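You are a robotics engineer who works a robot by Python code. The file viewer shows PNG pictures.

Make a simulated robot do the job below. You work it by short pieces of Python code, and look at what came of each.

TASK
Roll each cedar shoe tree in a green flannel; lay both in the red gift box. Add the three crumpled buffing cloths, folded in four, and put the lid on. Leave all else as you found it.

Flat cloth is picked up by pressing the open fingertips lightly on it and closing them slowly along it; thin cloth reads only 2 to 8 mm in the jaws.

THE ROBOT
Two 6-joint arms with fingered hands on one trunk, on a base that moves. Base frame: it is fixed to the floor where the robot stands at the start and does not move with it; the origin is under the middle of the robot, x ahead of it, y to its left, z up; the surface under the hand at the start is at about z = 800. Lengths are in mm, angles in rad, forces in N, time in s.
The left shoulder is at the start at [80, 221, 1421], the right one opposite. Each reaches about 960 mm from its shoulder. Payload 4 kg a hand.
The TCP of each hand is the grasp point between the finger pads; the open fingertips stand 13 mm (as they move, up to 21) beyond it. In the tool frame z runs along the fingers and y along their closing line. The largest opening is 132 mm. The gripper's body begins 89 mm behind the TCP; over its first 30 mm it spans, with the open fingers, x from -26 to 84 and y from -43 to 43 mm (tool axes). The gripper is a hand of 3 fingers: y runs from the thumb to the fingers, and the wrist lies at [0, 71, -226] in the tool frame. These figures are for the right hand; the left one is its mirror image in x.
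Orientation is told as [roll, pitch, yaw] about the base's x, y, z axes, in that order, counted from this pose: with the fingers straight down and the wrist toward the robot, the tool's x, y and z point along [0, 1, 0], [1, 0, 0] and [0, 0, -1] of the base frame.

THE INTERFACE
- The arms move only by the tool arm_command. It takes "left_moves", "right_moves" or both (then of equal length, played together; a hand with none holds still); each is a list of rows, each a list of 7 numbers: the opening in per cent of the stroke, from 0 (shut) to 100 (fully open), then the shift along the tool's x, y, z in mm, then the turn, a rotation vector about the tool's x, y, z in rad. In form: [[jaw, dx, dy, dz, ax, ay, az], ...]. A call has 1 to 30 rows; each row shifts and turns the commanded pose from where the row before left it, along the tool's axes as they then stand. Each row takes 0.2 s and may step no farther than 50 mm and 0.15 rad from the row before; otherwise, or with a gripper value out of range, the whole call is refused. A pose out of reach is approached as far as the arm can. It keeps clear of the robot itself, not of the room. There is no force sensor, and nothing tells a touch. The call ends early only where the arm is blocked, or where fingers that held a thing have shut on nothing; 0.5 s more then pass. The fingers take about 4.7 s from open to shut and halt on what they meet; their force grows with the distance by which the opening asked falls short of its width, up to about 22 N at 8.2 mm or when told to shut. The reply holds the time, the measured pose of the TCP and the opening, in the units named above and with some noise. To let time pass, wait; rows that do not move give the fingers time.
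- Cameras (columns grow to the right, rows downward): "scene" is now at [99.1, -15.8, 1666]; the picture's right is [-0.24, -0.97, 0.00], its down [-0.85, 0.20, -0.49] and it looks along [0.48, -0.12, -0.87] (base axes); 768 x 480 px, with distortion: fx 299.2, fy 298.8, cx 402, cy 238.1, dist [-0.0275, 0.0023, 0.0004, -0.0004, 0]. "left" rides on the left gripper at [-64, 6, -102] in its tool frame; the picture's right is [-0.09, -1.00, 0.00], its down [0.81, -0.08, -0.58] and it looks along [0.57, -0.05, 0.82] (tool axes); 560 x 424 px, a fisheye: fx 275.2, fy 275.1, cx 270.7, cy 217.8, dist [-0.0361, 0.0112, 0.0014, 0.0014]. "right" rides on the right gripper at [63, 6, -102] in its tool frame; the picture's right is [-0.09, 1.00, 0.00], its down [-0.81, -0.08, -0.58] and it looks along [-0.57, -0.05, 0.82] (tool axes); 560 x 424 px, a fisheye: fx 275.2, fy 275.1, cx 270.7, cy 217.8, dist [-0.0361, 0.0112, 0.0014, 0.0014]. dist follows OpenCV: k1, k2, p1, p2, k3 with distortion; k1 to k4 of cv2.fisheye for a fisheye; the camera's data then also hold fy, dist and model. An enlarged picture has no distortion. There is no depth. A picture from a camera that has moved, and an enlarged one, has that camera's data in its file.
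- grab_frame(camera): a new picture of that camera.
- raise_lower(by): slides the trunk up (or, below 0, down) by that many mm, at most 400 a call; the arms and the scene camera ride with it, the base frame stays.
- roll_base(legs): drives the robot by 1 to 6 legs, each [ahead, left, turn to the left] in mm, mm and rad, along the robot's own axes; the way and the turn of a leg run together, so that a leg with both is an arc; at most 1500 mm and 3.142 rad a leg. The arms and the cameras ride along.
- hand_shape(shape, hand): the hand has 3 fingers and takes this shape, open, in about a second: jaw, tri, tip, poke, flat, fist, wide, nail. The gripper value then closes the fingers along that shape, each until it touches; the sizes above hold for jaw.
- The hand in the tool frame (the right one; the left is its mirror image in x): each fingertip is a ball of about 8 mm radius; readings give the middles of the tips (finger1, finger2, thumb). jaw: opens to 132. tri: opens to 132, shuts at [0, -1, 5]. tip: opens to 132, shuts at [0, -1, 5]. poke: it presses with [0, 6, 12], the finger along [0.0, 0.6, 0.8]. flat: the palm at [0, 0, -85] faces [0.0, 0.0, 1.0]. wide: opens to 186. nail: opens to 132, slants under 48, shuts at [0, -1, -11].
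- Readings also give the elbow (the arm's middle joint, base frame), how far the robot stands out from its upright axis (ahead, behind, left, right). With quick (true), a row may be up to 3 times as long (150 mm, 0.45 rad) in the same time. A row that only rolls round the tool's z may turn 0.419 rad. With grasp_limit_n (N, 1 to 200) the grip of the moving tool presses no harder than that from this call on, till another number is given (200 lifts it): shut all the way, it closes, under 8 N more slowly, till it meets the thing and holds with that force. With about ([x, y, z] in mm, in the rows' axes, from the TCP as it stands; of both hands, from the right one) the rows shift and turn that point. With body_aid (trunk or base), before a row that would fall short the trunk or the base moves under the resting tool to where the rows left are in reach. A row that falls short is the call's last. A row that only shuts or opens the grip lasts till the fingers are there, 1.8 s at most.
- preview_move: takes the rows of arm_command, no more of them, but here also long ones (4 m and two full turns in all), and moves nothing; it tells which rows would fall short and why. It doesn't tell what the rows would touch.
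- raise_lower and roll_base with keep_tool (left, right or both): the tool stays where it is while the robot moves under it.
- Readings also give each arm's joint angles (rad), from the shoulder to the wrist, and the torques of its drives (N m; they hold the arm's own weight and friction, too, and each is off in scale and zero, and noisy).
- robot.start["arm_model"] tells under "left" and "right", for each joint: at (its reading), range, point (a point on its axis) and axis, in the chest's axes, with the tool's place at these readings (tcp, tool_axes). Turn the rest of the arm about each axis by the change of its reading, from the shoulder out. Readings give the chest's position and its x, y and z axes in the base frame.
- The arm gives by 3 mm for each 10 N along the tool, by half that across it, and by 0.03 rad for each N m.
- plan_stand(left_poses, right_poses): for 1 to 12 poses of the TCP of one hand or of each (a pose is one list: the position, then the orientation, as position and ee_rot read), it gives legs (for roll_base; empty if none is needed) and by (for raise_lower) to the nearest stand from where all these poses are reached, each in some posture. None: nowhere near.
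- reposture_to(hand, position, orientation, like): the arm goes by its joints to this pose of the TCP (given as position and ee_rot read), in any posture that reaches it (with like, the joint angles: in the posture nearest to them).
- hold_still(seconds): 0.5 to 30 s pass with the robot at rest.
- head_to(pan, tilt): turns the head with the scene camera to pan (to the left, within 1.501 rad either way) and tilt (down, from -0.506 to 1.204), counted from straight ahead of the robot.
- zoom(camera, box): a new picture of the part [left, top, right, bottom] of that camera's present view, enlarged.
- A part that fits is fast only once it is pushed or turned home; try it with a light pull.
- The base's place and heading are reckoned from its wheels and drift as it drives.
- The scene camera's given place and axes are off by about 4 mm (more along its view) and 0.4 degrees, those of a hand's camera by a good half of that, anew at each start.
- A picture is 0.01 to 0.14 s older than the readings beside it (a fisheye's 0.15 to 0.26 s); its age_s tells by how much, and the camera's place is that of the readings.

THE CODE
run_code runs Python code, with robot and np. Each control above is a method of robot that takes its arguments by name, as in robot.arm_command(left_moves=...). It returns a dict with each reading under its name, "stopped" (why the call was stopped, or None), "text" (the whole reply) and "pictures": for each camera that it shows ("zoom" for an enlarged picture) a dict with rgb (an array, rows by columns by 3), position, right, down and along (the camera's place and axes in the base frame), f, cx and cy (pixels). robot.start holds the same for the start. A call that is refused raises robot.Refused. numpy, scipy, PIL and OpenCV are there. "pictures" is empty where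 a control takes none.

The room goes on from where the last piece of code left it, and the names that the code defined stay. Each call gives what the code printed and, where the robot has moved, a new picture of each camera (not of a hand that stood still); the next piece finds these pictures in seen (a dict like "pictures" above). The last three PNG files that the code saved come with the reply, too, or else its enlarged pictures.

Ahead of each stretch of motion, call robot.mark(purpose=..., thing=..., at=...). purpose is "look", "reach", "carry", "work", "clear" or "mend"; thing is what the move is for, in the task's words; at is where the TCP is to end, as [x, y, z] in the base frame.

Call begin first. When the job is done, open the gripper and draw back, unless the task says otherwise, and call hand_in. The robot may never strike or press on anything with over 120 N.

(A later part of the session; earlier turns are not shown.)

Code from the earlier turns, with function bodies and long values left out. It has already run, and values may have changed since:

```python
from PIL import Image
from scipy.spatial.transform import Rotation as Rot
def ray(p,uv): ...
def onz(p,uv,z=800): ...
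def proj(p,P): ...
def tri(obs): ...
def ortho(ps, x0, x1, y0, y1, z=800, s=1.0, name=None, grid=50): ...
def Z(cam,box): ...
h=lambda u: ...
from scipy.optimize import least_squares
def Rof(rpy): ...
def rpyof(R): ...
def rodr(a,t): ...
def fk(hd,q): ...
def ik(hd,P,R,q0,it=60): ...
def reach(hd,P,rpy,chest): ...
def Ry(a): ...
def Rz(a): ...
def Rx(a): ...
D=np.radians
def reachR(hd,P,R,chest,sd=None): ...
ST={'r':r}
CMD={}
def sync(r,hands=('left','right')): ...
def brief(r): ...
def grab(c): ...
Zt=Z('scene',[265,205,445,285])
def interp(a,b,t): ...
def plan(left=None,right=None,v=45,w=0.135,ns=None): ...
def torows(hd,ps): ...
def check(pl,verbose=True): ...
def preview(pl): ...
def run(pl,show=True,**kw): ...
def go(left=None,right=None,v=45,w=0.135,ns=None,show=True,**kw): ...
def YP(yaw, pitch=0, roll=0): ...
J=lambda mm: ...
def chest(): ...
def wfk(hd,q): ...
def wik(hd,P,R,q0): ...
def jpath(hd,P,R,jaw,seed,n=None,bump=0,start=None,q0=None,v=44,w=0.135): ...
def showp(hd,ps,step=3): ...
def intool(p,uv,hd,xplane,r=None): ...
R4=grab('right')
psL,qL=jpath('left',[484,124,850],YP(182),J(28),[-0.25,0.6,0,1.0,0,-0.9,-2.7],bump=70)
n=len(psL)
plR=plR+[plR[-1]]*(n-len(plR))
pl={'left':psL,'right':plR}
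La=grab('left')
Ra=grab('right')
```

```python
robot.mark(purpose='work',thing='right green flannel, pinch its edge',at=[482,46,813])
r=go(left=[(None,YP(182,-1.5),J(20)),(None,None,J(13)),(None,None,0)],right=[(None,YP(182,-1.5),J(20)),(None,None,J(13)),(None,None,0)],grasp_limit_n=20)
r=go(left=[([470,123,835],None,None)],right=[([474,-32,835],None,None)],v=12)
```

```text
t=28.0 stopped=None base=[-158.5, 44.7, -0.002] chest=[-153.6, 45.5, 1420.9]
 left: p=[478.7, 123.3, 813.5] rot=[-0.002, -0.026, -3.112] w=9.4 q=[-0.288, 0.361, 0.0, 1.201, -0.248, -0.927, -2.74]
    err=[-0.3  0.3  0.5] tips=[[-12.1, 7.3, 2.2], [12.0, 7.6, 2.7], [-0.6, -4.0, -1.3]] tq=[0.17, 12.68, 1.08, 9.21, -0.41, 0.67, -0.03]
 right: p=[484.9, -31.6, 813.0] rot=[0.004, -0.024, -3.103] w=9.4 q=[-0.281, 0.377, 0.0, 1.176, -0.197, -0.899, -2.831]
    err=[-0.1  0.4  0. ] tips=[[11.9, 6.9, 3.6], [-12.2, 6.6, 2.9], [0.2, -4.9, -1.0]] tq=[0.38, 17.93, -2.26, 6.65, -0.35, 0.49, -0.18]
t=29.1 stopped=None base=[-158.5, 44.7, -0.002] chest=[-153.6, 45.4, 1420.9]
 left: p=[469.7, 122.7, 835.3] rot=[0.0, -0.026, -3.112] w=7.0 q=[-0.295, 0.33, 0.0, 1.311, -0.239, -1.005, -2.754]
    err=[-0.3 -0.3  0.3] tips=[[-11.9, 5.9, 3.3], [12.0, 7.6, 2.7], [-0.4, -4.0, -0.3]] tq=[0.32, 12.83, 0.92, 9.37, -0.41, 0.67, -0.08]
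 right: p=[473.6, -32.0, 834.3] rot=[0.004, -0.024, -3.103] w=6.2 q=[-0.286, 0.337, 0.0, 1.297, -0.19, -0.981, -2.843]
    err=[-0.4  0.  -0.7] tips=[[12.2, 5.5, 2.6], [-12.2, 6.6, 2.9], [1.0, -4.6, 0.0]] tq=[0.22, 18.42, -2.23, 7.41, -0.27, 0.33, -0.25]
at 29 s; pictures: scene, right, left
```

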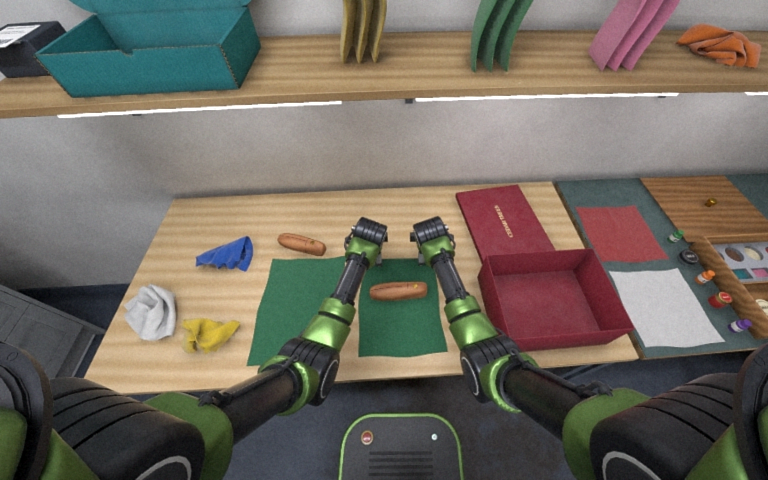

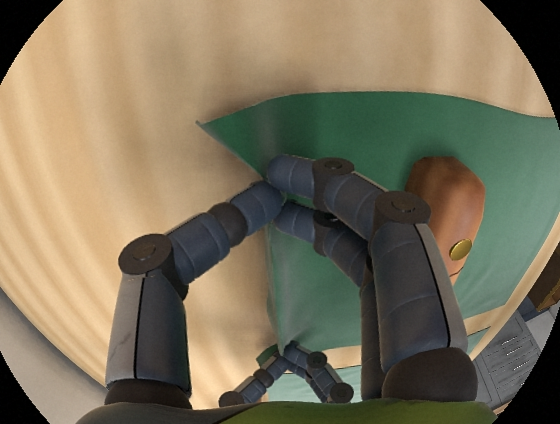

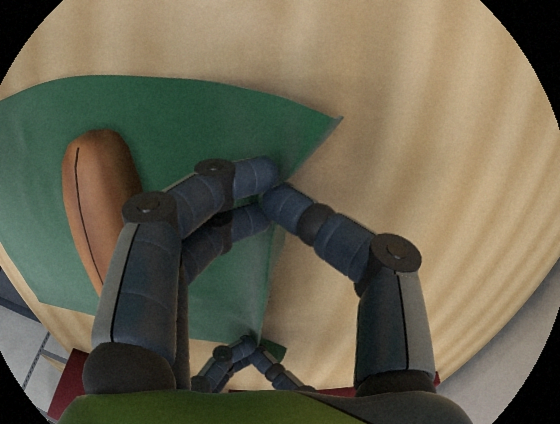

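```python
a=Z('right',[180,80,380,280]);b=Z('left',[170,80,370,280])
c=Z('scene',[335,215,475,370])
ortho([c],100,600,-150,250,z=824,s=1.6,name='o1.png');
Image.fromarray(np.hstack([a['rgb'],b['rgb']])).save('a.png')
```

```text
at 29 s; pictures: o1.png, a.png
```

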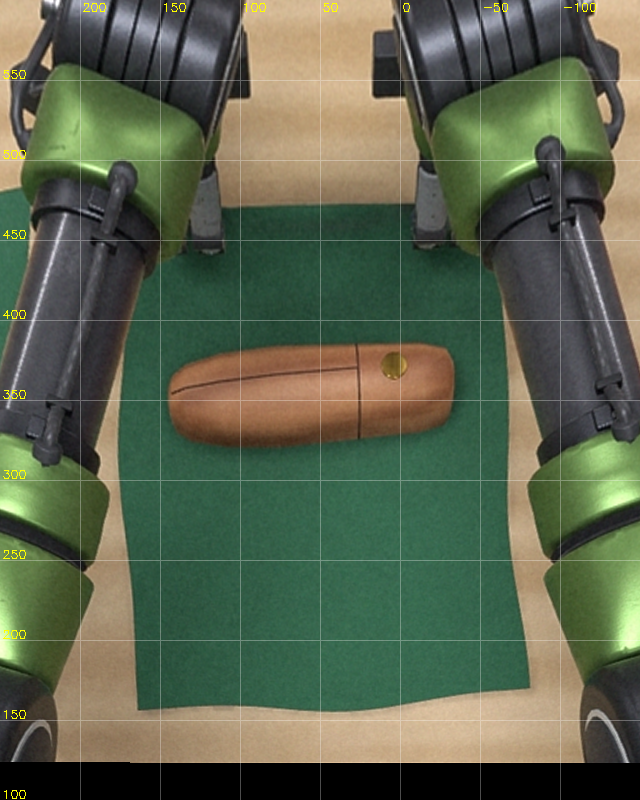

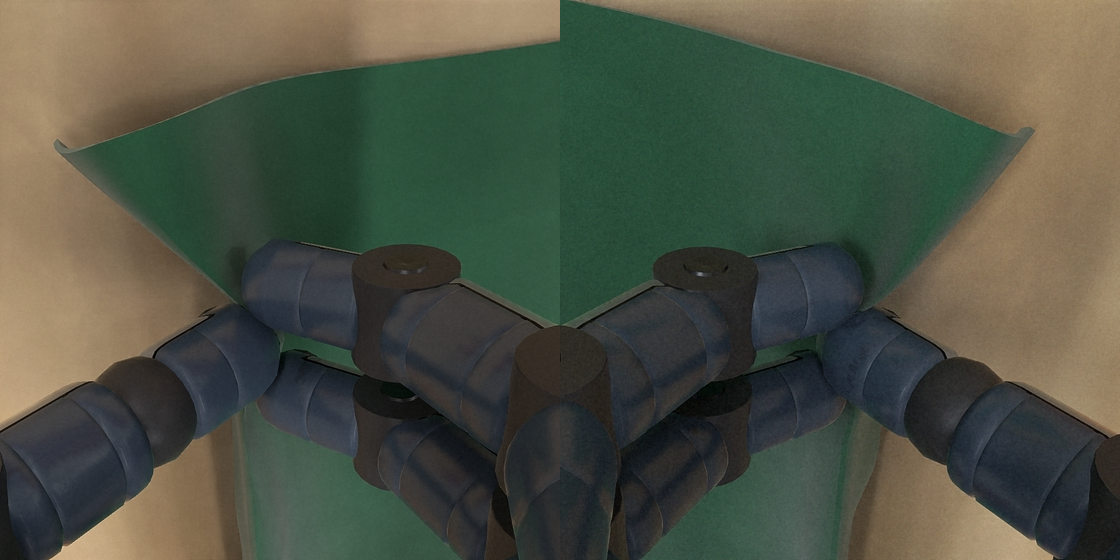

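```python
sync(ST['r'])
def flap(xt,yl,yr,yaw=182,dl=-2.5,dr=2.5):
    pts=[(82,873,5),(55,892,12),(22,900,20),(-8,895,28),(-30,880,36),(-45,856,44),(-47,833,50)]
    return ([([xt+a+dl,yl,z],YP(yaw,p),None) for a,z,p in pts],[([xt+a+dr,yr,z],YP(yaw,p),None) for a,z,p in pts])
l,rr=flap(366,123,-32)
pl=plan(l,rr,v=22);print(check(pl));preview(pl);showp('right',pl['right'],4)
```

```text
left 15 rows; least margin 0.26 (0, 6) max dq 0.23 end q [-0.71 -0.33  0.    1.63 -1.86 -0.79 -1.17] highest joint near shelf 0
right 15 rows; least margin 0.16 (0, 6) max dq 0.27 end q [-0.65 -0.35  0.    1.64 -1.95 -0.66 -1.1 ] highest joint near shelf 0
True
every row is in reach
left fingertips at the last pose, as now bent (base frame): [[315.0, 135.0, 826.0], [315.0, 111.0, 826.0], [319.0, 124.0, 836.0]]
right fingertips at the last pose, as now bent (base frame): [[321.0, -44.0, 826.0], [320.0, -20.0, 826.0], [325.0, -31.0, 837.0]]
0 [466. -32. 847.] [   0.    1. -178.] wrist [ 392.  -34. 1072.] elbow [  63. -133. 1074.]
4 [424. -32. 892.] [   0.   12. -178.] wrist [ 308.  -36. 1098.] elbow [ -13. -152. 1050.]
8 [360. -32. 895.] [   0.   28. -178.] wrist [ 192.  -38. 1061.] elbow [-114. -194. 1046.]
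12 [324. -32. 856.] [   0.   44. -178.] wrist [116. -39. 969.] elbow [-156. -231. 1057.]
14 [322. -32. 833.] [   0.   50. -178.] wrist [103. -40. 924.] elbow [-151. -231. 1056.]
at 29 s; pictures: scene
```

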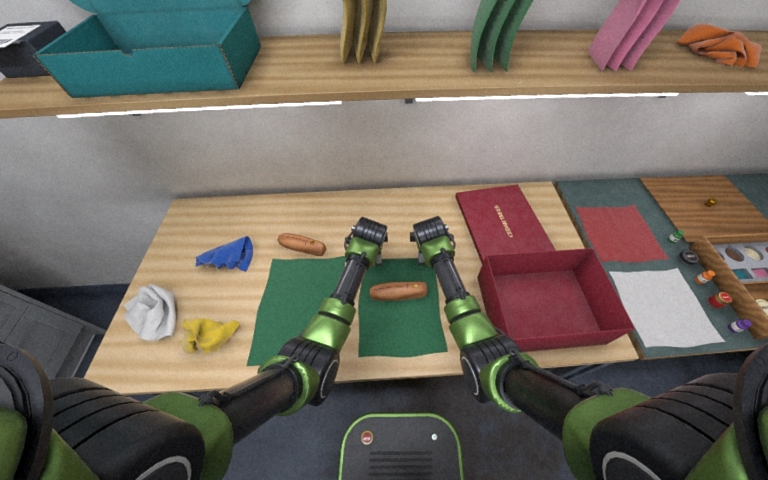

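```python
robot.mark(purpose='work',thing='right green flannel, lay its end over the shoe tree',at=[320,46,833])
r=run(pl)
c=Z('scene',[335,225,475,375])
```

```text
t=32.7 stopped=None base=[-158.4, 44.7, -0.002] chest=[-156.2, 45.4, 1421.0]
 left: p=[316.7, 123.5, 833.2] rot=[-0.002, 0.874, -3.107] w=7.0 q=[-0.712, -0.335, 0.0, 1.627, -1.862, -0.791, -1.171]
    err=[0.2 0.5 0.2] tips=[[-11.9, 5.9, 3.3], [12.0, 7.6, 2.7], [-0.4, -4.0, -0.3]] tq=[0.39, 1.93, 1.0, 8.13, -0.87, -0.14, -0.09]
 right: p=[322.0, -31.6, 832.9] rot=[0.002, 0.873, -3.103] w=5.9 q=[-0.646, -0.347, 0.0, 1.637, -1.95, -0.663, -1.105]
    err=[ 0.5  0.4 -0.1] tips=[[12.2, 5.5, 2.6], [-12.2, 6.6, 2.9], [1.0, -4.6, 0.0]] tq=[-0.34, 4.04, -2.3, 6.39, -0.62, -0.72, -0.23]
at 33 s; pictures: scene, right, left, 054_zoom.png
```

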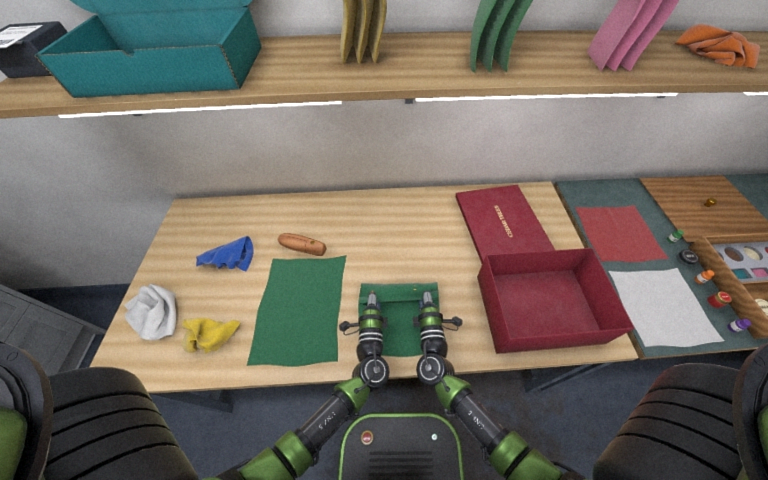

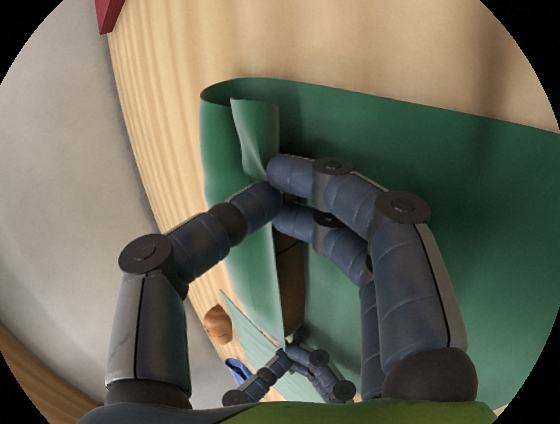

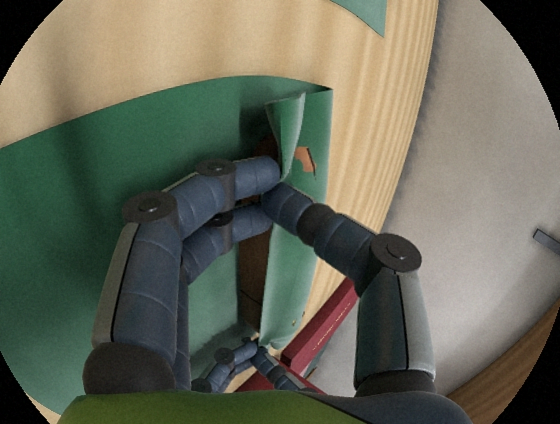

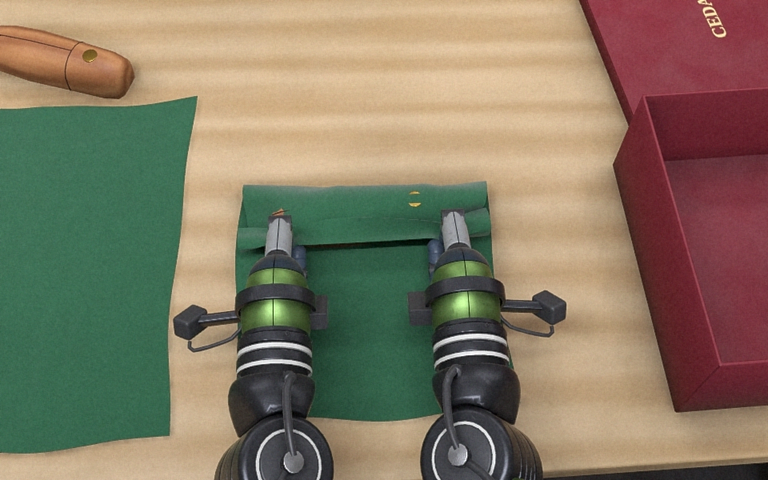

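```python
r=go(left=[([299,123,828],None,None)],right=[([304,-32,828],None,None)],v=8,show=False)
Ra=grab('right');La=grab('left')
robot.mark(purpose='clear',thing='right green flannel',at=[270,46,860])
r=go(left=[([298,123,831],None,J(22)),([298,123,831],None,J(22)),([270,123,862],None,J(30))],right=[([303,-32,831],None,J(22)),([303,-32,831],None,J(22)),([275,-32,862],None,J(30))],ns=[2,3,3])
c=Z('scene',[335,225,475,375])
Image.fromarray(np.hstack([La['rgb'],Ra['rgb']])).save('a.png');Image.fromarray(c['rgb']).save('b.png')
```

```text
t=37.0 stopped=None base=[-158.5, 44.7, -0.002] chest=[-156.7, 45.4, 1421.0]
 left: p=[270.0, 123.5, 861.9] rot=[-0.003, 0.874, -3.107] w=30.0 q=[-0.866, -0.443, 0.0, 1.789, -1.747, -0.923, -1.286]
    err=[ 0.   0.5 -0.1] tips=[[-12.3, 22.0, 5.2], [11.8, 22.8, 5.2], [0.3, -24.4, 3.4]] tq=[0.06, 0.26, 0.81, 8.65, -1.02, 0.14, 0.04]
 right: p=[275.3, -31.7, 861.8] rot=[0.002, 0.871, -3.105] w=30.4 q=[-0.792, -0.463, 0.0, 1.801, -1.806, -0.784, -1.244]
    err=[ 0.3  0.3 -0.2] tips=[[12.2, 22.6, 6.0], [-11.9, 23.2, 4.9], [0.2, -23.7, 4.3]] tq=[-0.01, 2.35, -2.27, 6.7, -0.76, -0.37, -0.12]
at 37 s; pictures: scene, right, left, a.png, b.png
```

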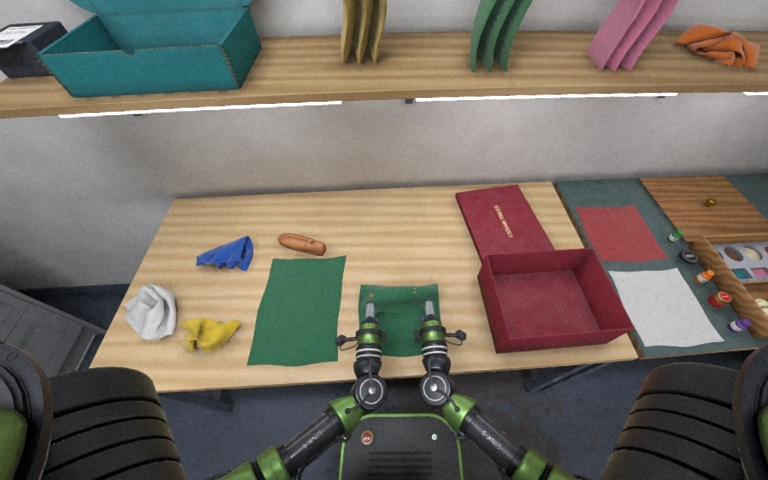

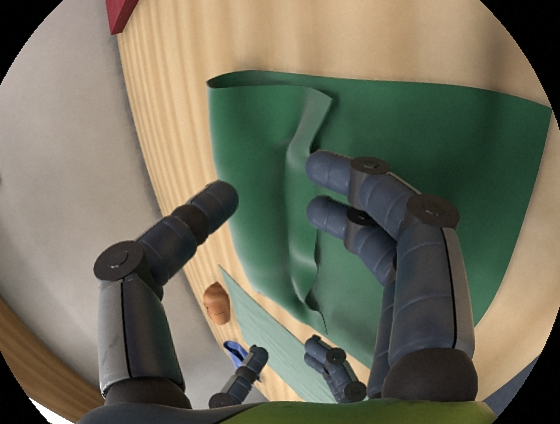

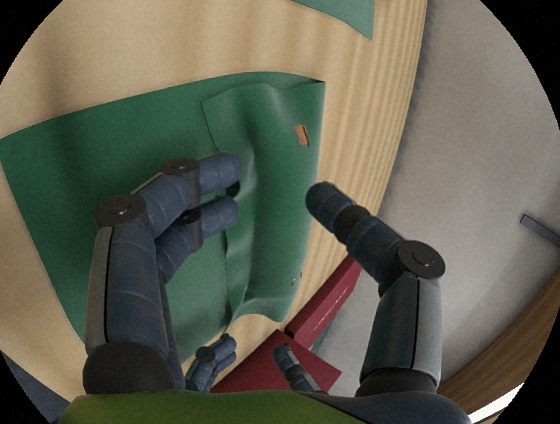

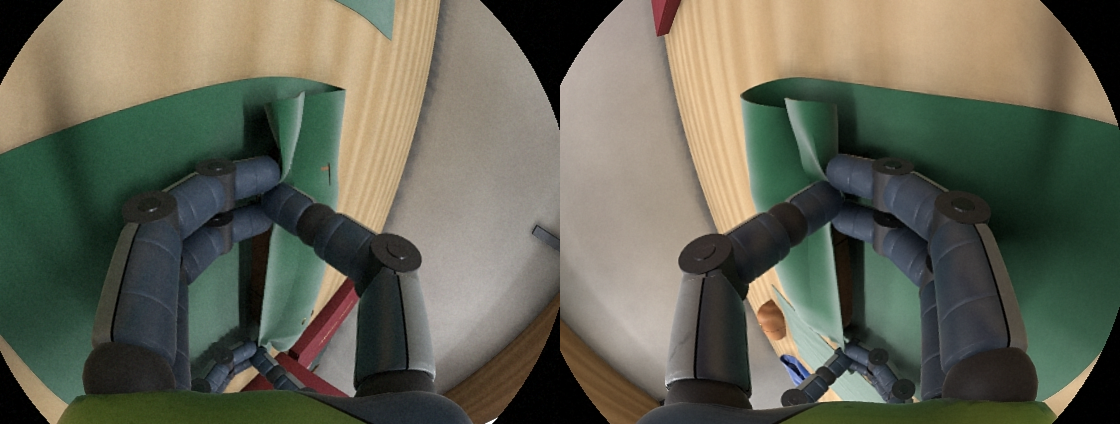

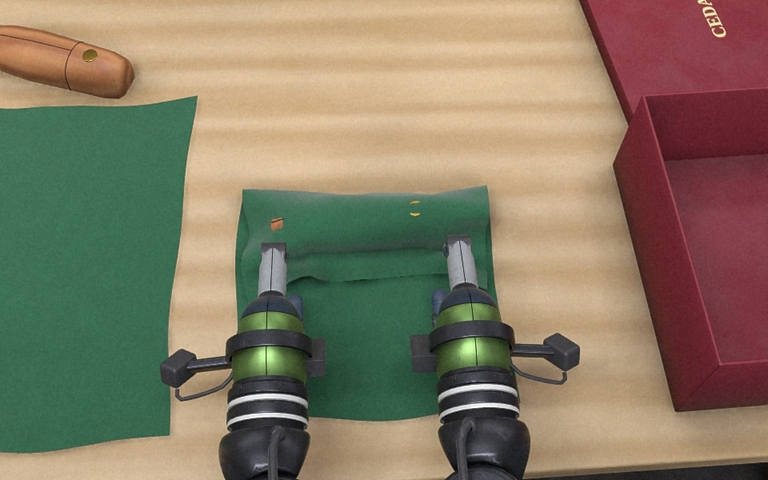

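```python
CAL={'scene':np.zeros(6),'left':np.zeros(6),'right':np.zeros(6)}
def fix(p,cam='scene',x=None):
    x=CAL[cam] if x is None else x
    if 'raw' in p: p=p['raw']
    B=np.stack([p['right'],p['down'],p['along']],1);U,_,V=np.linalg.svd(B);B=U@V
    B2=B@Rot.from_rotvec(x[:3]).as_matrix()
    q=dict(p);q['raw']=p;q['right'],q['down'],q['along']=B2.T;q['position']=p['position']+B@x[3:]
    return q
SOBS=[(Zt,(418,279),[512.7,172.6,800.5]),(Zt,(727,263),[524.2,-79.5,800.5]),(Zt,(348,283),[506.7,230.6,800.5]),(Zt,(562,215),[542.3,52.5,848.2]),(Zt,(392,240),[534.2,192.2,822.3]),(Zt,(535,217),[541.4,75.4,844.8])]
def calscene():
    def res(x):
        o=[]
        for p,uv,P in SOBS:
            q=fix(p,'scene',x);d=ray(q,uv)[0];v=np.array(P)-q['position'];o+=list((v-d*(v@d))/1.2)
        return np.r_[o,x[:3]/D(0.4),x[3:]/np.array([4,4,6])]
    s=least_squares(res,np.zeros(6),x_scale=[.01]*3+[4]*3);CAL['scene']=s.x
    print('scene cal',np.degrees(s.x[:3]),s.x[3:],'res',np.linalg.norm(s.fun[:-6].reshape(-1,3),axis=1)*1.2)
calscene()
Lb=seen['left'];Rb=seen['right'];cf=fix(c)
print('knob',tri([(cf,(414,209)),(Lb,(296,279))]))
print('toe spot',tri([(cf,(278,224)),(Lb,(303,135))]))
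print('near corners',onz(cf,[(494,390)],801),onz(Rb,(551,108),801),onz(Lb,(0,135),801))
print('tail corners',onz(Rb,(332,98),806),onz(Lb,(201,101),803))
```

```text
scene cal [0.26 0.29 0.23] [ 2.91 -1.86 -1.12] res [1.17 1.54 1.85 2.35 0.94 0.71]
knob (array([351.22,  -0.27, 842.3 ]), [1.0, 1.0])
toe spot (array([344.3 , 132.07, 825.92]), [1.7, 1.7])
near corners [192.05 -68.92 801.  ] [179.87 -91.17 801.  ] [172.75 164.13 801.  ]
tail corners [285.55 -67.49 806.  ] [274.93 158.01 803.  ]
at 37 s; pictures: none, as the robot has not moved
```

```python
sync(ST['r'])
def rollpose(xc,yc,zc,lean,yaw=182,back=11):
    R=YP(yaw,lean);return np.array([xc,yc,zc])-back*R[:,2],R
P0,Ra0=rollpose(358,46,825,-25)
pl=plan(left=[([290,200,895],YP(188,35),None),([320,255,900],YP(197,15),None),(None,None,None)],
        right=[([320,0,905],YP(182,15),J(55)),(P0-50*Ra0[:,2],Ra0,J(70)),(P0,Ra0,J(70))],v=[40,40,18])
print(check(pl));preview(pl)
robot.mark(purpose='reach',thing='right shoe tree in its flannel',at=list(P0))
r=run(pl)
```

```text
left 14 rows; least margin 0.42 (10, 6) max dq 0.18 end q [-0.17 -0.26  0.    2.08 -0.46 -0.98 -2.59] highest joint near shelf 0
right 14 rows; least margin 0.25 (10, 6) max dq 0.34 end q [-0.44  0.4   0.    1.22 -0.1  -1.38 -2.73] highest joint near shelf 0
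True
every row is in reach
left fingertips at the last pose, as now bent (base frame): [[297.0, 260.0, 889.0], [304.0, 237.0, 889.0], [344.0, 262.0, 902.0]]
right fingertips at the last pose, as now bent (base frame): [[341.0, 33.0, 840.0], [340.0, 57.0, 840.0], [383.0, 46.0, 821.0]]
t=40.4 stopped=None base=[-158.4, 44.7, -0.002] chest=[-154.6, 46.2, 1420.9]
 left: p=[320.4, 255.0, 900.0] rot=[-0.004, 0.258, -2.848] w=30.0 q=[-0.176, -0.264, 0.0, 2.096, -0.466, -0.983, -2.587]
    err=[0.4 0.  0. ] tips=[[-12.3, 22.0, 5.2], [11.8, 22.8, 5.2], [0.3, -24.4, 3.4]] tq=[0.03, 3.29, 0.95, 9.79, -0.47, 0.95, 0.03]
 right: p=[363.2, 46.1, 835.8] rot=[0.0, -0.433, -3.108] w=69.4 q=[-0.443, 0.382, 0.0, 1.253, -0.106, -1.389, -2.726]
    err=[ 0.55 -0.06  0.83] tips=[[11.9, 43.0, 5.3], [-12.5, 42.8, 4.5], [0.1, -44.0, 3.8]] tq=[-0.46, 18.02, -2.28, 7.16, -0.16, 0.2, -0.13]
at 40 s; pictures: scene, right, left
```

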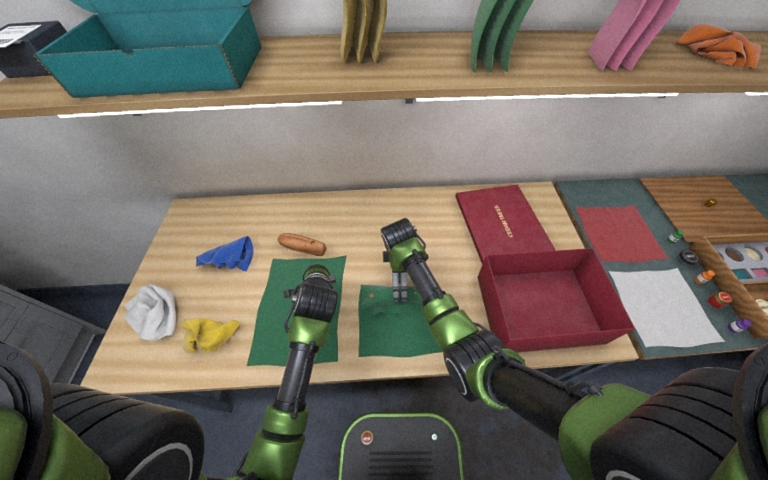

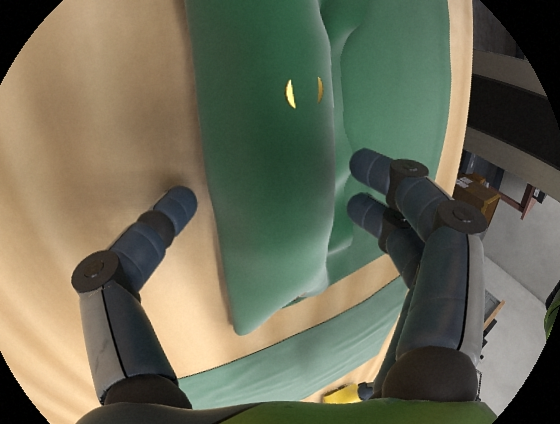

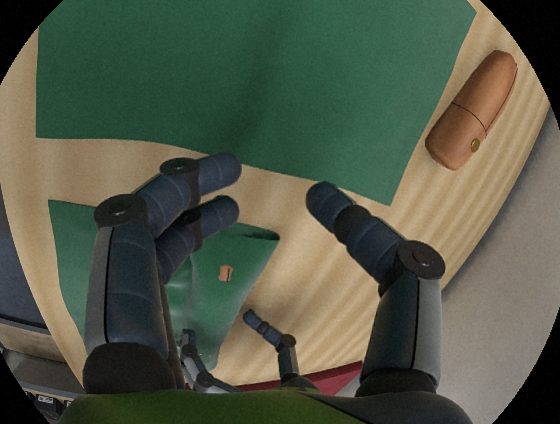

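```python
r=go(right=[(None,None,J(30))],grasp_limit_n=10)
a=Z('left',[120,200,340,400])
```

```text
t=41.5 stopped=None base=[-158.5, 44.7, -0.002] chest=[-155.1, 46.2, 1421.0]
 left: p=[320.5, 255.5, 900.2] rot=[-0.004, 0.26, -2.848] w=30.0 q=[-0.175, -0.262, 0.0, 2.094, -0.464, -0.981, -2.59]
    err=[0.5 0.5 0.2] tips=[[-12.3, 22.0, 5.2], [11.8, 22.8, 5.2], [0.3, -24.4, 3.4]] tq=[0.13, 3.77, 0.93, 9.12, -0.47, 0.94, 0.02]
 right: p=[363.6, 46.2, 837.1] rot=[0.0, -0.431, -3.108] w=41.7 q=[-0.442, 0.384, 0.0, 1.255, -0.106, -1.391, -2.726]
    err=[0.95 0.04 2.13] tips=[[12.0, 30.2, 5.3], [-11.9, 29.2, 4.5], [-0.2, -27.9, 4.0]] tq=[-0.07, 17.35, -2.31, 5.83, -0.15, 0.21, -0.16]
at 42 s; pictures: scene, right, 066_zoom.png
```

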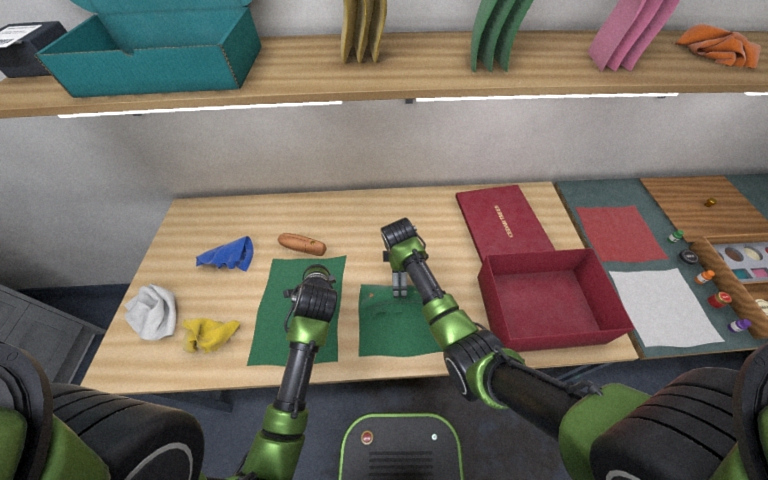

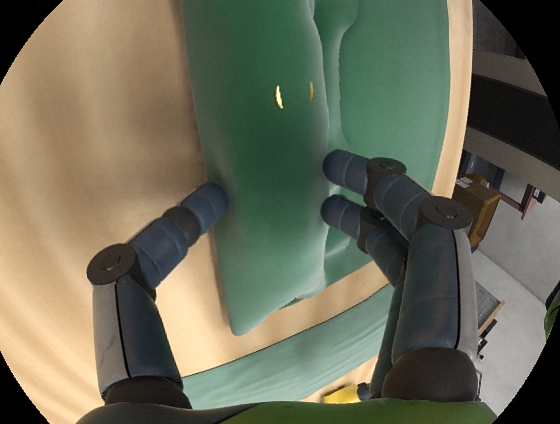

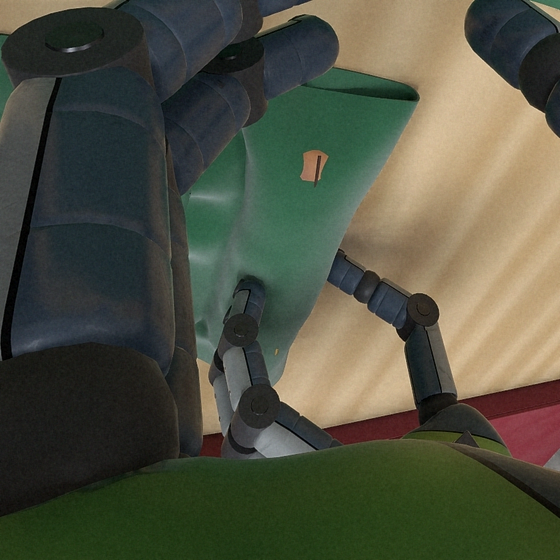

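```python
def rollarc(x0,x1,yc,z0,z1,a0,a1,back,yaw=182,n=10):
    o=[]
    for i in range(1,n+1):
        t=i/n;x=x0+(x1-x0)*t
        P,R=rollpose(x,yc+(x-x0)*np.tan(D(yaw-180)),z0+(z1-z0)*t,a0+(a1-a0)*t,yaw,back);o.append((P,R,None))
    return o
robot.mark(purpose='work',thing='roll the right shoe tree in its flannel',at=[313,45,839])
r=go(right=rollarc(357,325,46,822,829,-25,49,15))
a=Z('left',[100,190,320,390]);c=Z('scene',[335,225,475,375])
```

```text
t=44.1 stopped=None base=[-158.5, 44.7, -0.002] chest=[-155.9, 45.8, 1420.9]
 left: p=[320.7, 255.2, 900.3] rot=[-0.004, 0.26, -2.848] w=30.0 q=[-0.173, -0.26, 0.0, 2.093, -0.463, -0.983, -2.59]
    err=[0.7 0.2 0.3] tips=[[-12.3, 22.0, 5.2], [11.8, 22.8, 5.2], [0.3, -24.4, 3.4]] tq=[0.0, 3.49, 0.95, 9.3, -0.47, 0.93, 0.0]
 right: p=[313.7, 44.6, 839.2] rot=[-0.002, 0.855, -3.108] w=29.6 q=[-0.885, -0.236, 0.0, 1.581, -1.745, -0.867, -1.285]
    err=[0.01 0.11 0.36] tips=[[11.4, 21.4, 4.5], [-12.4, 22.0, 4.5], [-1.0, -22.6, 4.1]] tq=[0.16, 5.81, -2.31, 6.58, -0.77, -0.23, -0.08]
at 44 s; pictures: scene, right, 069_zoom.png, 070_zoom.png
```

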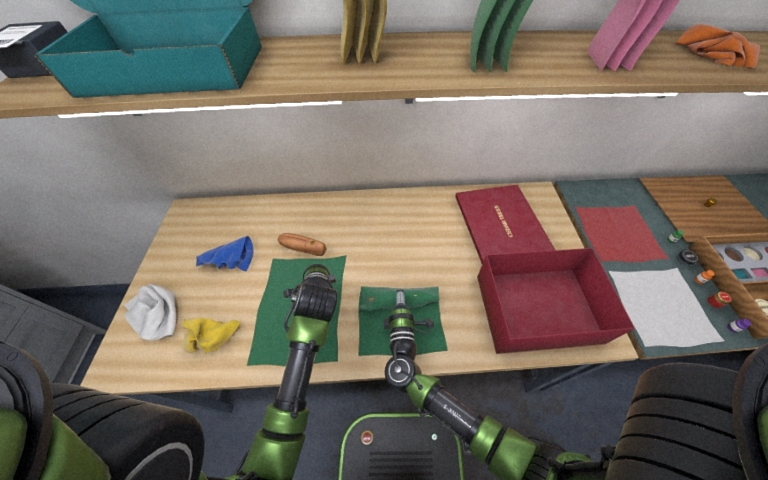

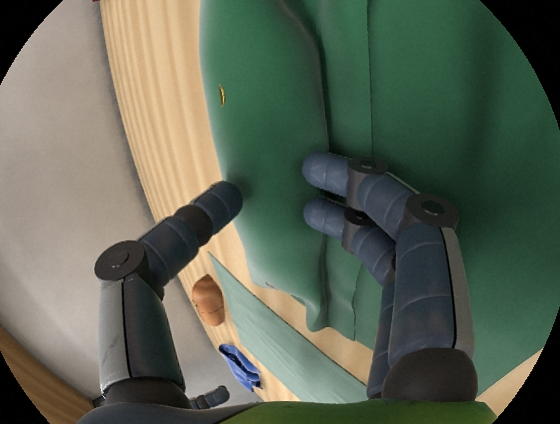

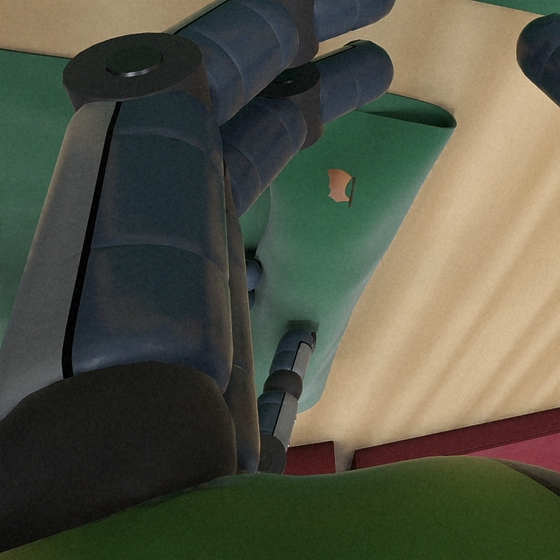

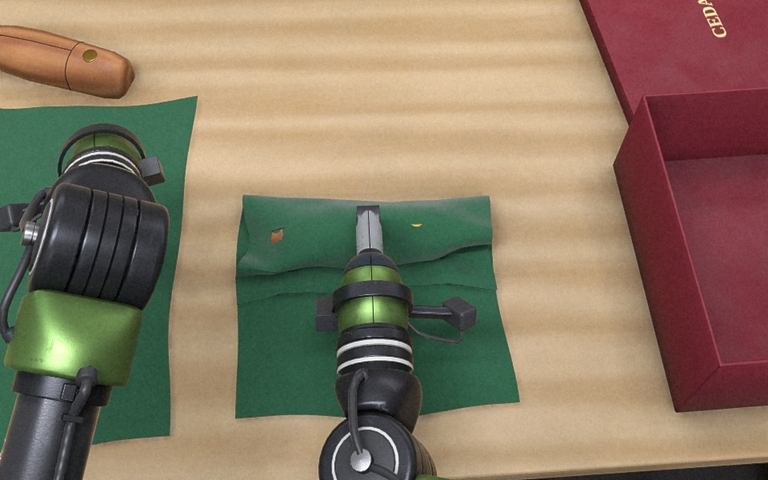

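```python
Rc=seen['right']
print('open30',intool(Rc,[(432,208),(367,164)],'right',21.5))
print('closed',intool(Rc,[(402,206),(333,165)],'right',21.5))
Lc=grab('left');cf=fix(c)
print('knob far edge',tri([(cf,(417,225)),(Rc,(222,96))]))
print('toe spot',tri([(cf,(278,236)),(a,(339,185))]))
a2=Z('right',[190,60,480,330])
ortho([cf],130,430,-130,230,z=825,s=2.5,name='o1.png');Image.fromarray(a2['rgb']).save('a.png')
```

```text
open30 [[ 21.5   50.1  -43.62]
 [ 21.5   38.76 -12.45]]
closed [[ 21.5   40.65 -41.46]
 [ 21.5   25.71 -11.95]]
knob far edge (array([333.3 ,  -2.18, 843.27]), [0.6, 0.6])
toe spot (array([333.25, 130.77, 820.44]), [0.3, 0.3])
at 44 s; pictures: o1.png, a.png
```

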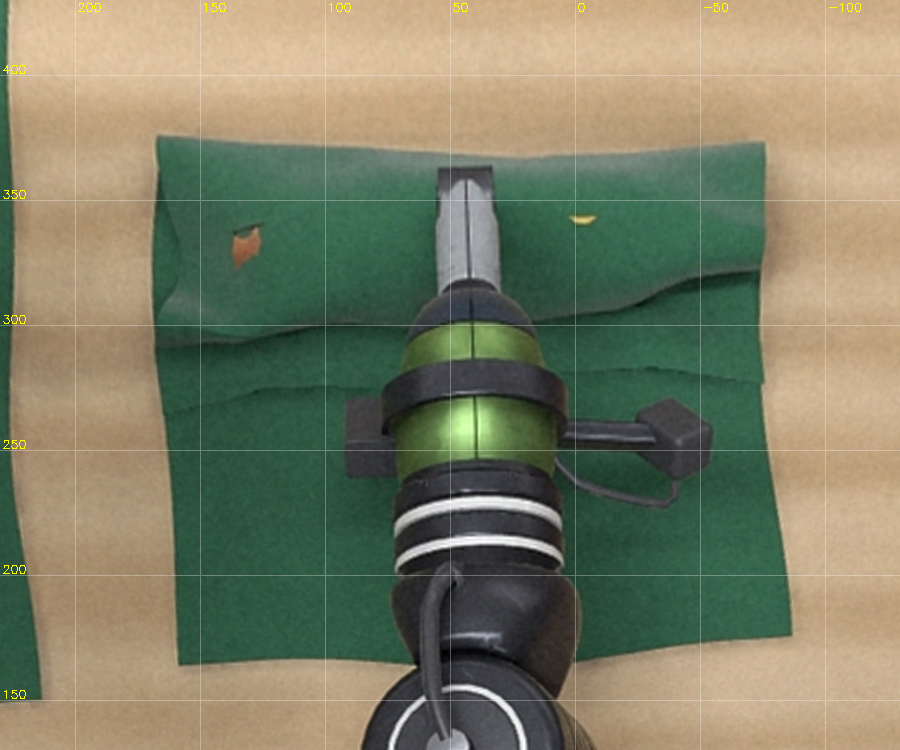

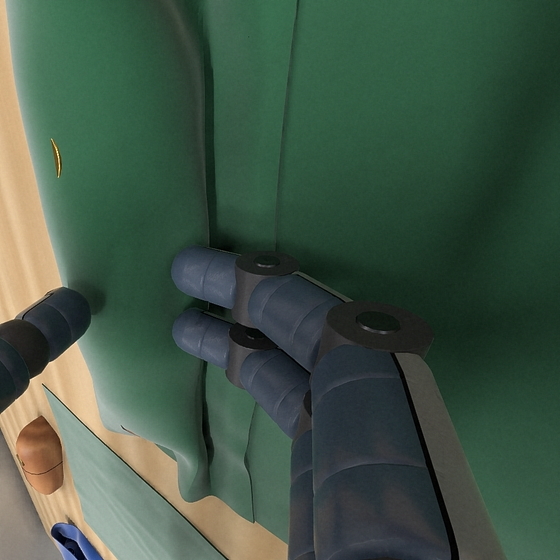

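```python
FJ=np.array([[0,46.3,-42.8],[0,33.6,-12.3],[0,17,4.7]])  # middle joint, end joint, tip at 20 mm opening
def stroke(x0,yc,zc,rad=23.5,press=2.0,lean=45,yaw=182,b0=28,b1=-15,travel=None,step=4.0,s0=0):
    R=YP(yaw,lean);u=Rz(D(yaw-180))@np.array([1.,0,0]);W=FJ@R.T
    rho=8.7;K=rad+rho
    sl=[np.arctan2(-(W[i+1]-W[i])[2],(W[i+1]-W[i])@u) for i in (0,1)]
    st=[(W[0],b) for b in np.linspace(D(b0),sl[0],10)]+[(W[0]+(W[1]-W[0])*t,sl[0]) for t in np.linspace(0,1,40)]+[(W[1],b) for b in np.linspace(sl[0],sl[1],20)]+[(W[1]+(W[2]-W[1])*t,sl[1]) for t in np.linspace(0,1,30)]+[(W[2],b) for b in np.linspace(sl[1],D(b1),10)]
    d=np.r_[0,np.cumsum([np.linalg.norm(st[i+1][0]-st[i][0])+K*abs(st[i+1][1]-st[i][1]) for i in range(len(st)-1)])]
    T=d[-1]-s0 if travel is None else min(travel,d[-1]-s0);n=int(np.ceil(T/step));out=[]
    for k in range(n+1):
        i=min(len(st)-1,int(np.searchsorted(d,s0+T*k/n-1e-9)));Q,b=st[i]
        C=np.array([x0,yc,zc])-u*(d[i]-s0)
        out.append(C+(K-press)*(np.sin(b)*u+np.cos(b)*np.array([0,0,1]))-Q)
    return out,R,T
o,Rs,T=stroke(342.5,46,823.5,step=7);print(T,np.array(o))
sync(ST['r'],['right'])
wp=[(CMD['right'][0]+[-14,0,22],None,J(20)),([325,46,885],Rs,None),(o[0]+[3,0,14],Rs,None)]+[(p,Rs,None) for p in o]
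o2,_,_=stroke(260,43,825,rad=25,step=14)
pl=plan(right=wp+[(o[-1]+[0,0,25],None,None),(o2[0]+[0,0,20],None,None)]+[(p,Rs,None) for p in o2]);print(check(pl));preview(pl);print(o2[-1])
```

```text
80.96476263286623 [[419.63  48.69 852.64]
 [405.67  48.21 855.51]
 [392.63  47.75 858.09]
 [379.6   47.3  860.67]
 [366.56  46.84 863.26]
 [353.53  46.39 865.84]
 [341.78  45.97 867.81]
 [328.18  45.5  868.75]
 [315.47  45.06 868.83]
 [300.73  44.54 868.92]
 [287.63  44.08 868.99]
 [273.76  43.6  868.95]
 [262.47  43.21 868.02]]
right 28 rows; least margin 0.52 (27, 0) max dq 0.22 end q [-1.35 -0.43  0.    1.86 -1.52 -1.3  -1.46] highest joint near shelf 0
True
every row is in reach
right fingertips at the last pose, as now bent (base frame): [[167.0, 28.0, 851.0], [167.0, 52.0, 851.0], [198.0, 41.0, 884.0]]
[178.45  40.15 870.96]
at 44 s; pictures: scene
```

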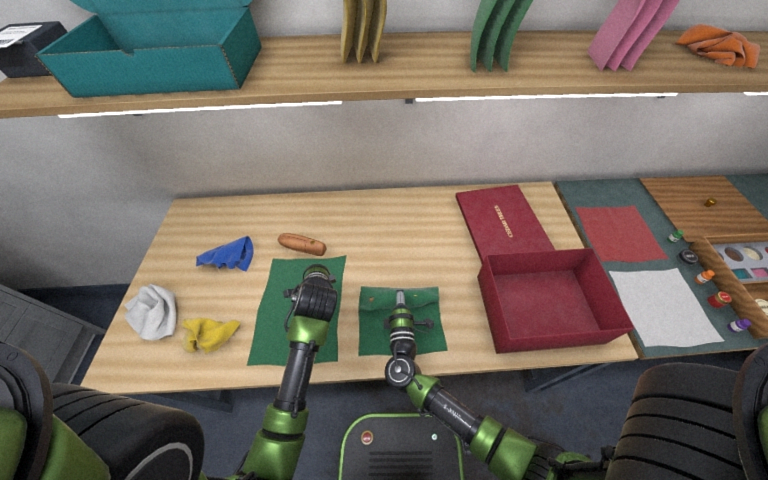

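```python
robot.mark(purpose='mend',thing='right shoe tree in its flannel, lay the fingers on top',at=list(o[0]))
r=go(right=[(CMD['right'][0]+[-12,0,22],None,J(20)),([330,46,885],Rs,None),([400,48,880],Rs,None),(o[0]+[3,0,8],Rs,None),(o[0],Rs,None)],v=[25,35,40,25,6])
robot.mark(purpose='work',thing='roll the right shoe tree in its flannel',at=list(o[-1]))
r=go(right=[(p,Rs,None) for p in o[1:6]])
a=Z('left',[60,190,320,400]);c=Z('scene',[335,235,475,385])
```

```text
t=46.5 stopped=None base=[-158.5, 44.7, -0.002] chest=[-155.6, 45.9, 1420.9]
 left: p=[320.5, 255.3, 900.2] rot=[-0.004, 0.26, -2.848] w=30.0 q=[-0.175, -0.262, 0.0, 2.094, -0.464, -0.981, -2.59]
    err=[0.5 0.3 0.2] tips=[[-12.3, 22.0, 5.2], [11.8, 22.8, 5.2], [0.3, -24.4, 3.4]] tq=[0.01, 3.88, 0.89, 9.31, -0.43, 0.92, 0.01]
 right: p=[420.3, 48.6, 853.3] rot=[-0.003, 0.791, -3.108] w=20.3 q=[-0.646, -0.035, 0.0, 1.473, -1.62, -0.607, -1.454]
    err=[ 0.67 -0.09  0.66] tips=[[11.8, 18.1, 5.5], [-11.5, 18.3, 5.1], [1.2, -18.9, 4.4]] tq=[-0.28, 10.83, -2.29, 6.89, -0.66, -0.14, -0.12]
t=47.9 stopped=None base=[-158.5, 44.7, -0.002] chest=[-156.0, 45.7, 1420.9]
 left: p=[320.6, 255.2, 900.2] rot=[-0.004, 0.26, -2.848] w=30.0 q=[-0.173, -0.26, 0.0, 2.093, -0.463, -0.981, -2.59]
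    err=[0.6 0.2 0.2] tips=[[-12.3, 22.0, 5.2], [11.8, 22.8, 5.2], [0.3, -24.4, 3.4]] tq=[0.05, 4.04, 1.01, 9.21, -0.47, 0.91, -0.01]
 right: p=[354.7, 45.9, 866.1] rot=[-0.003, 0.791, -3.108] w=19.5 q=[-0.768, -0.18, 0.0, 1.655, -1.555, -0.728, -1.517]
    err=[ 1.17 -0.49  0.26] tips=[[11.8, 18.1, 5.5], [-11.5, 18.3, 5.1], [1.2, -18.9, 4.4]] tq=[-0.32, 6.83, -2.58, 6.89, -0.4, -0.09, -0.21]
at 48 s; pictures: scene, right, 078_zoom.png, 079_zoom.png
```

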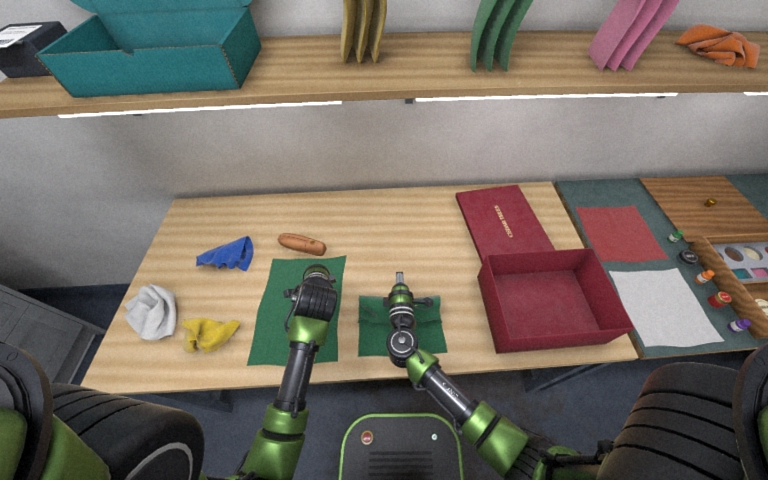

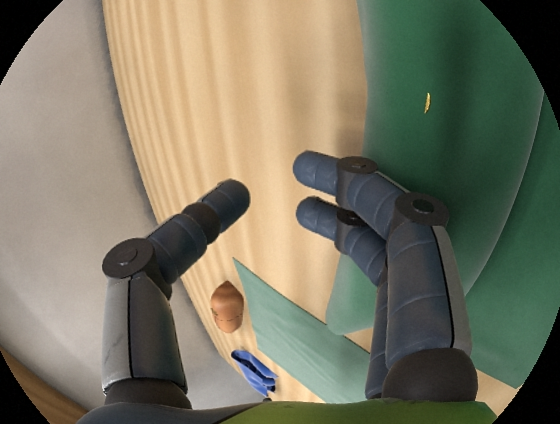

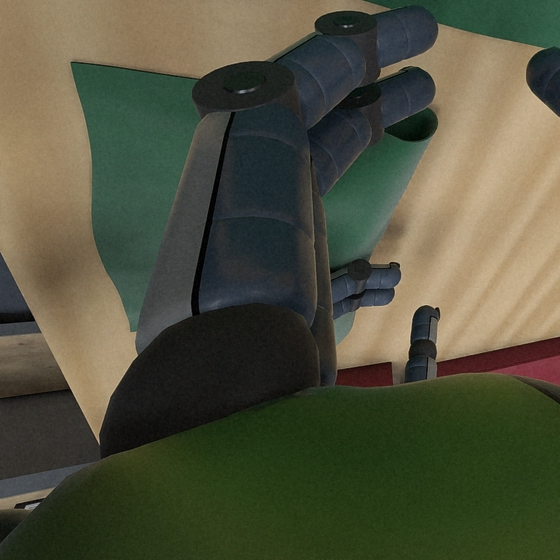

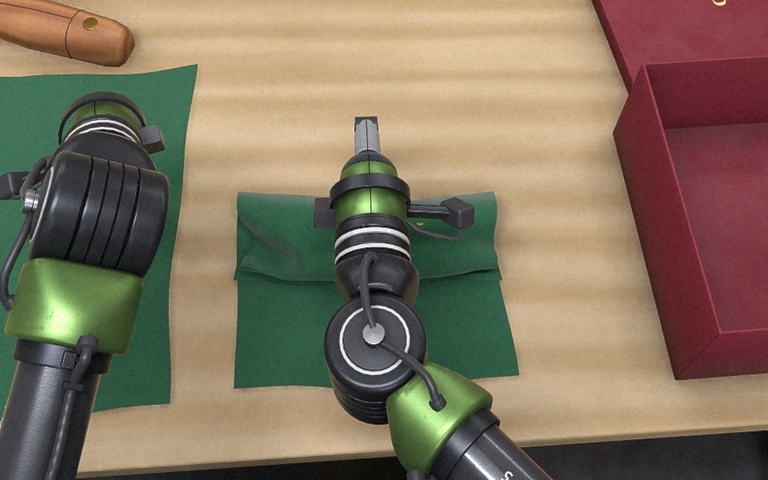

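```python
Rc=seen['right'];cf=fix(c)
print('knob edge',tri([(cf,(420,224)),(Rc,(428,102))]))
a2=Z('right',[300,0,560,260])
c2=Z('scene',[350,285,460,355])
ortho([fix(c2)],130,430,-130,230,z=815,s=2.5,name='o1.png');Image.fromarray(a2['rgb']).save('a.png');Image.fromarray(c2['rgb']).save('b.png')
```

```text
knob edge (array([300.  ,  -4.65, 847.46]), [0.6, 0.6])
at 49 s; pictures: o1.png, a.png, b.png
```

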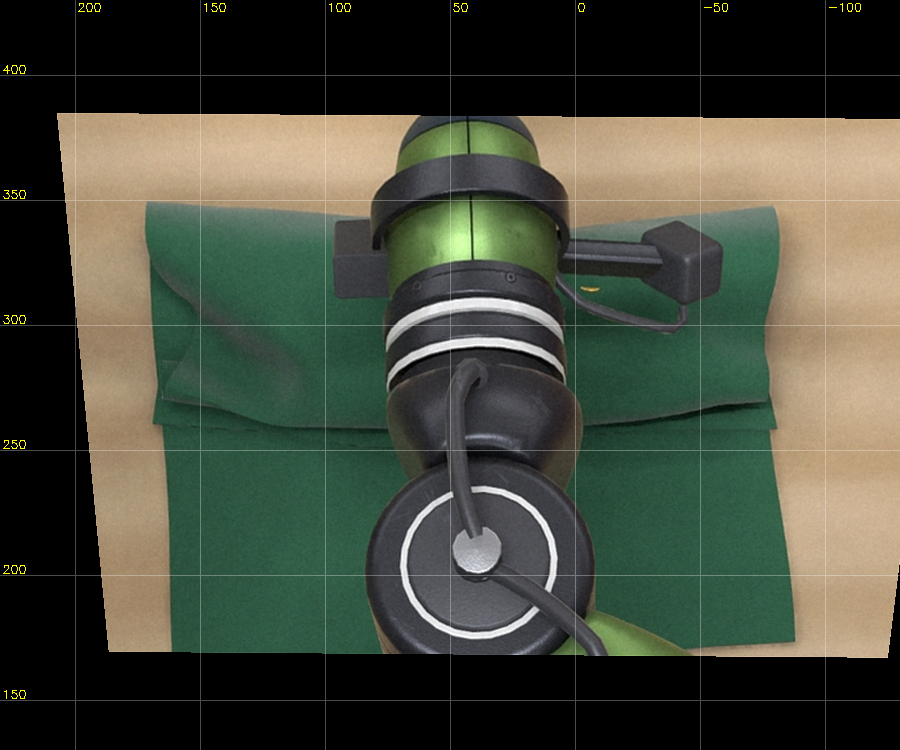

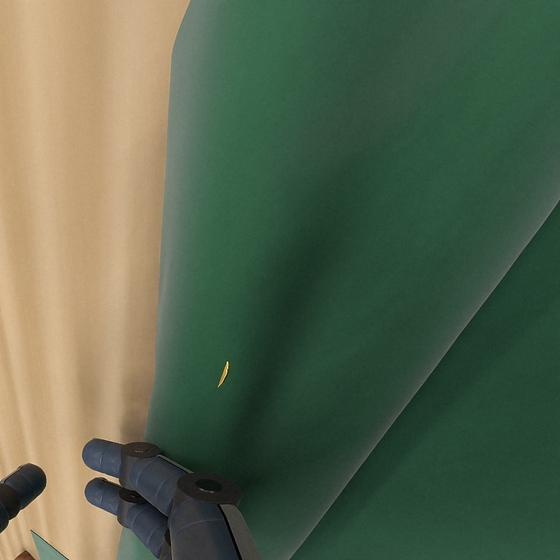

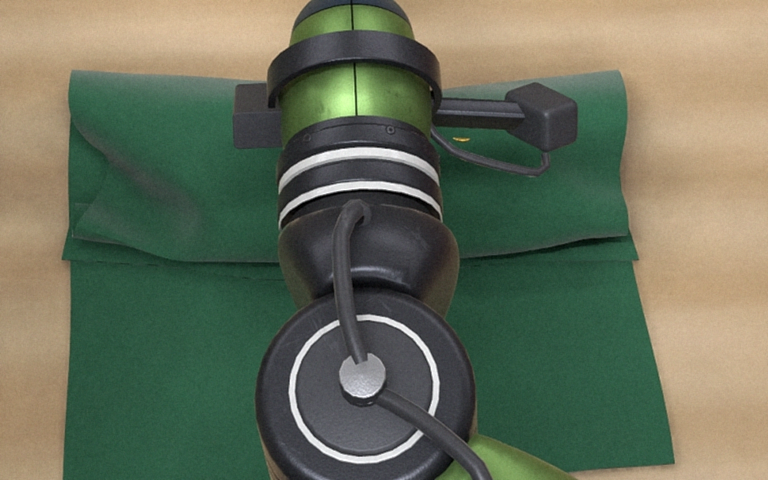

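```python
o,Rs,T=stroke(0,46,823.5,step=7,press=2.5,b1=-20)
n=len(o)-1;u=Rz(D(2))@np.array([1.,0,0])
ob=[p+u*(T*k/n)+np.array([308.5,0,0]) for k,p in enumerate(o)][::-1]
print(T,np.array(ob))
robot.mark(purpose='mend',thing='right green flannel, draw the surplus flap back',at=list(ob[-1]))
r=go(right=[(CMD['right'][0]+[0,0,14],None,None),(ob[0]+[0,0,12],Rs,None),(ob[0],None,None)]+[(p,None,None) for p in ob[1:9]],v=[14,25,6]+[45]*8)
c2=Z('scene',[350,275,460,355])
```

```text
83.77474272857715 [[307.04  45.95 866.75]
 [312.28  46.13 868.22]
 [318.48  46.35 868.52]
 [326.24  46.62 868.43]
 [332.37  46.83 868.36]
 [340.13  47.1  868.27]
 [347.08  47.35 867.6 ]
 [352.59  47.54 865.7 ]
 [358.65  47.75 863.12]
 [364.71  47.96 860.54]
 [372.4   48.23 857.63]
 [378.45  48.44 855.05]
 [385.4   48.69 852.2 ]]
t=51.9 stopped=None base=[-158.4, 44.7, -0.002] chest=[-156.0, 45.9, 1420.9]
 left: p=[320.6, 255.3, 900.2] rot=[-0.004, 0.26, -2.848] w=30.0 q=[-0.173, -0.26, 0.0, 2.093, -0.463, -0.981, -2.59]
    err=[0.6 0.3 0.2] tips=[[-12.3, 22.0, 5.2], [11.8, 22.8, 5.2], [0.3, -24.4, 3.4]] tq=[0.17, 3.79, 1.0, 9.39, -0.45, 0.91, 0.0]
 right: p=[359.5, 47.7, 863.2] rot=[-0.003, 0.787, -3.108] w=18.7 q=[-0.759, -0.164, 0.0, 1.635, -1.557, -0.721, -1.511]
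    err=[ 0.85 -0.05  0.08] tips=[[11.2, 17.6, 5.3], [-11.5, 18.3, 5.1], [1.2, -18.9, 4.4]] tq=[0.18, 7.21, -2.63, 6.04, -0.43, -0.08, -0.12]
at 52 s; pictures: scene, right, 084_zoom.png
```

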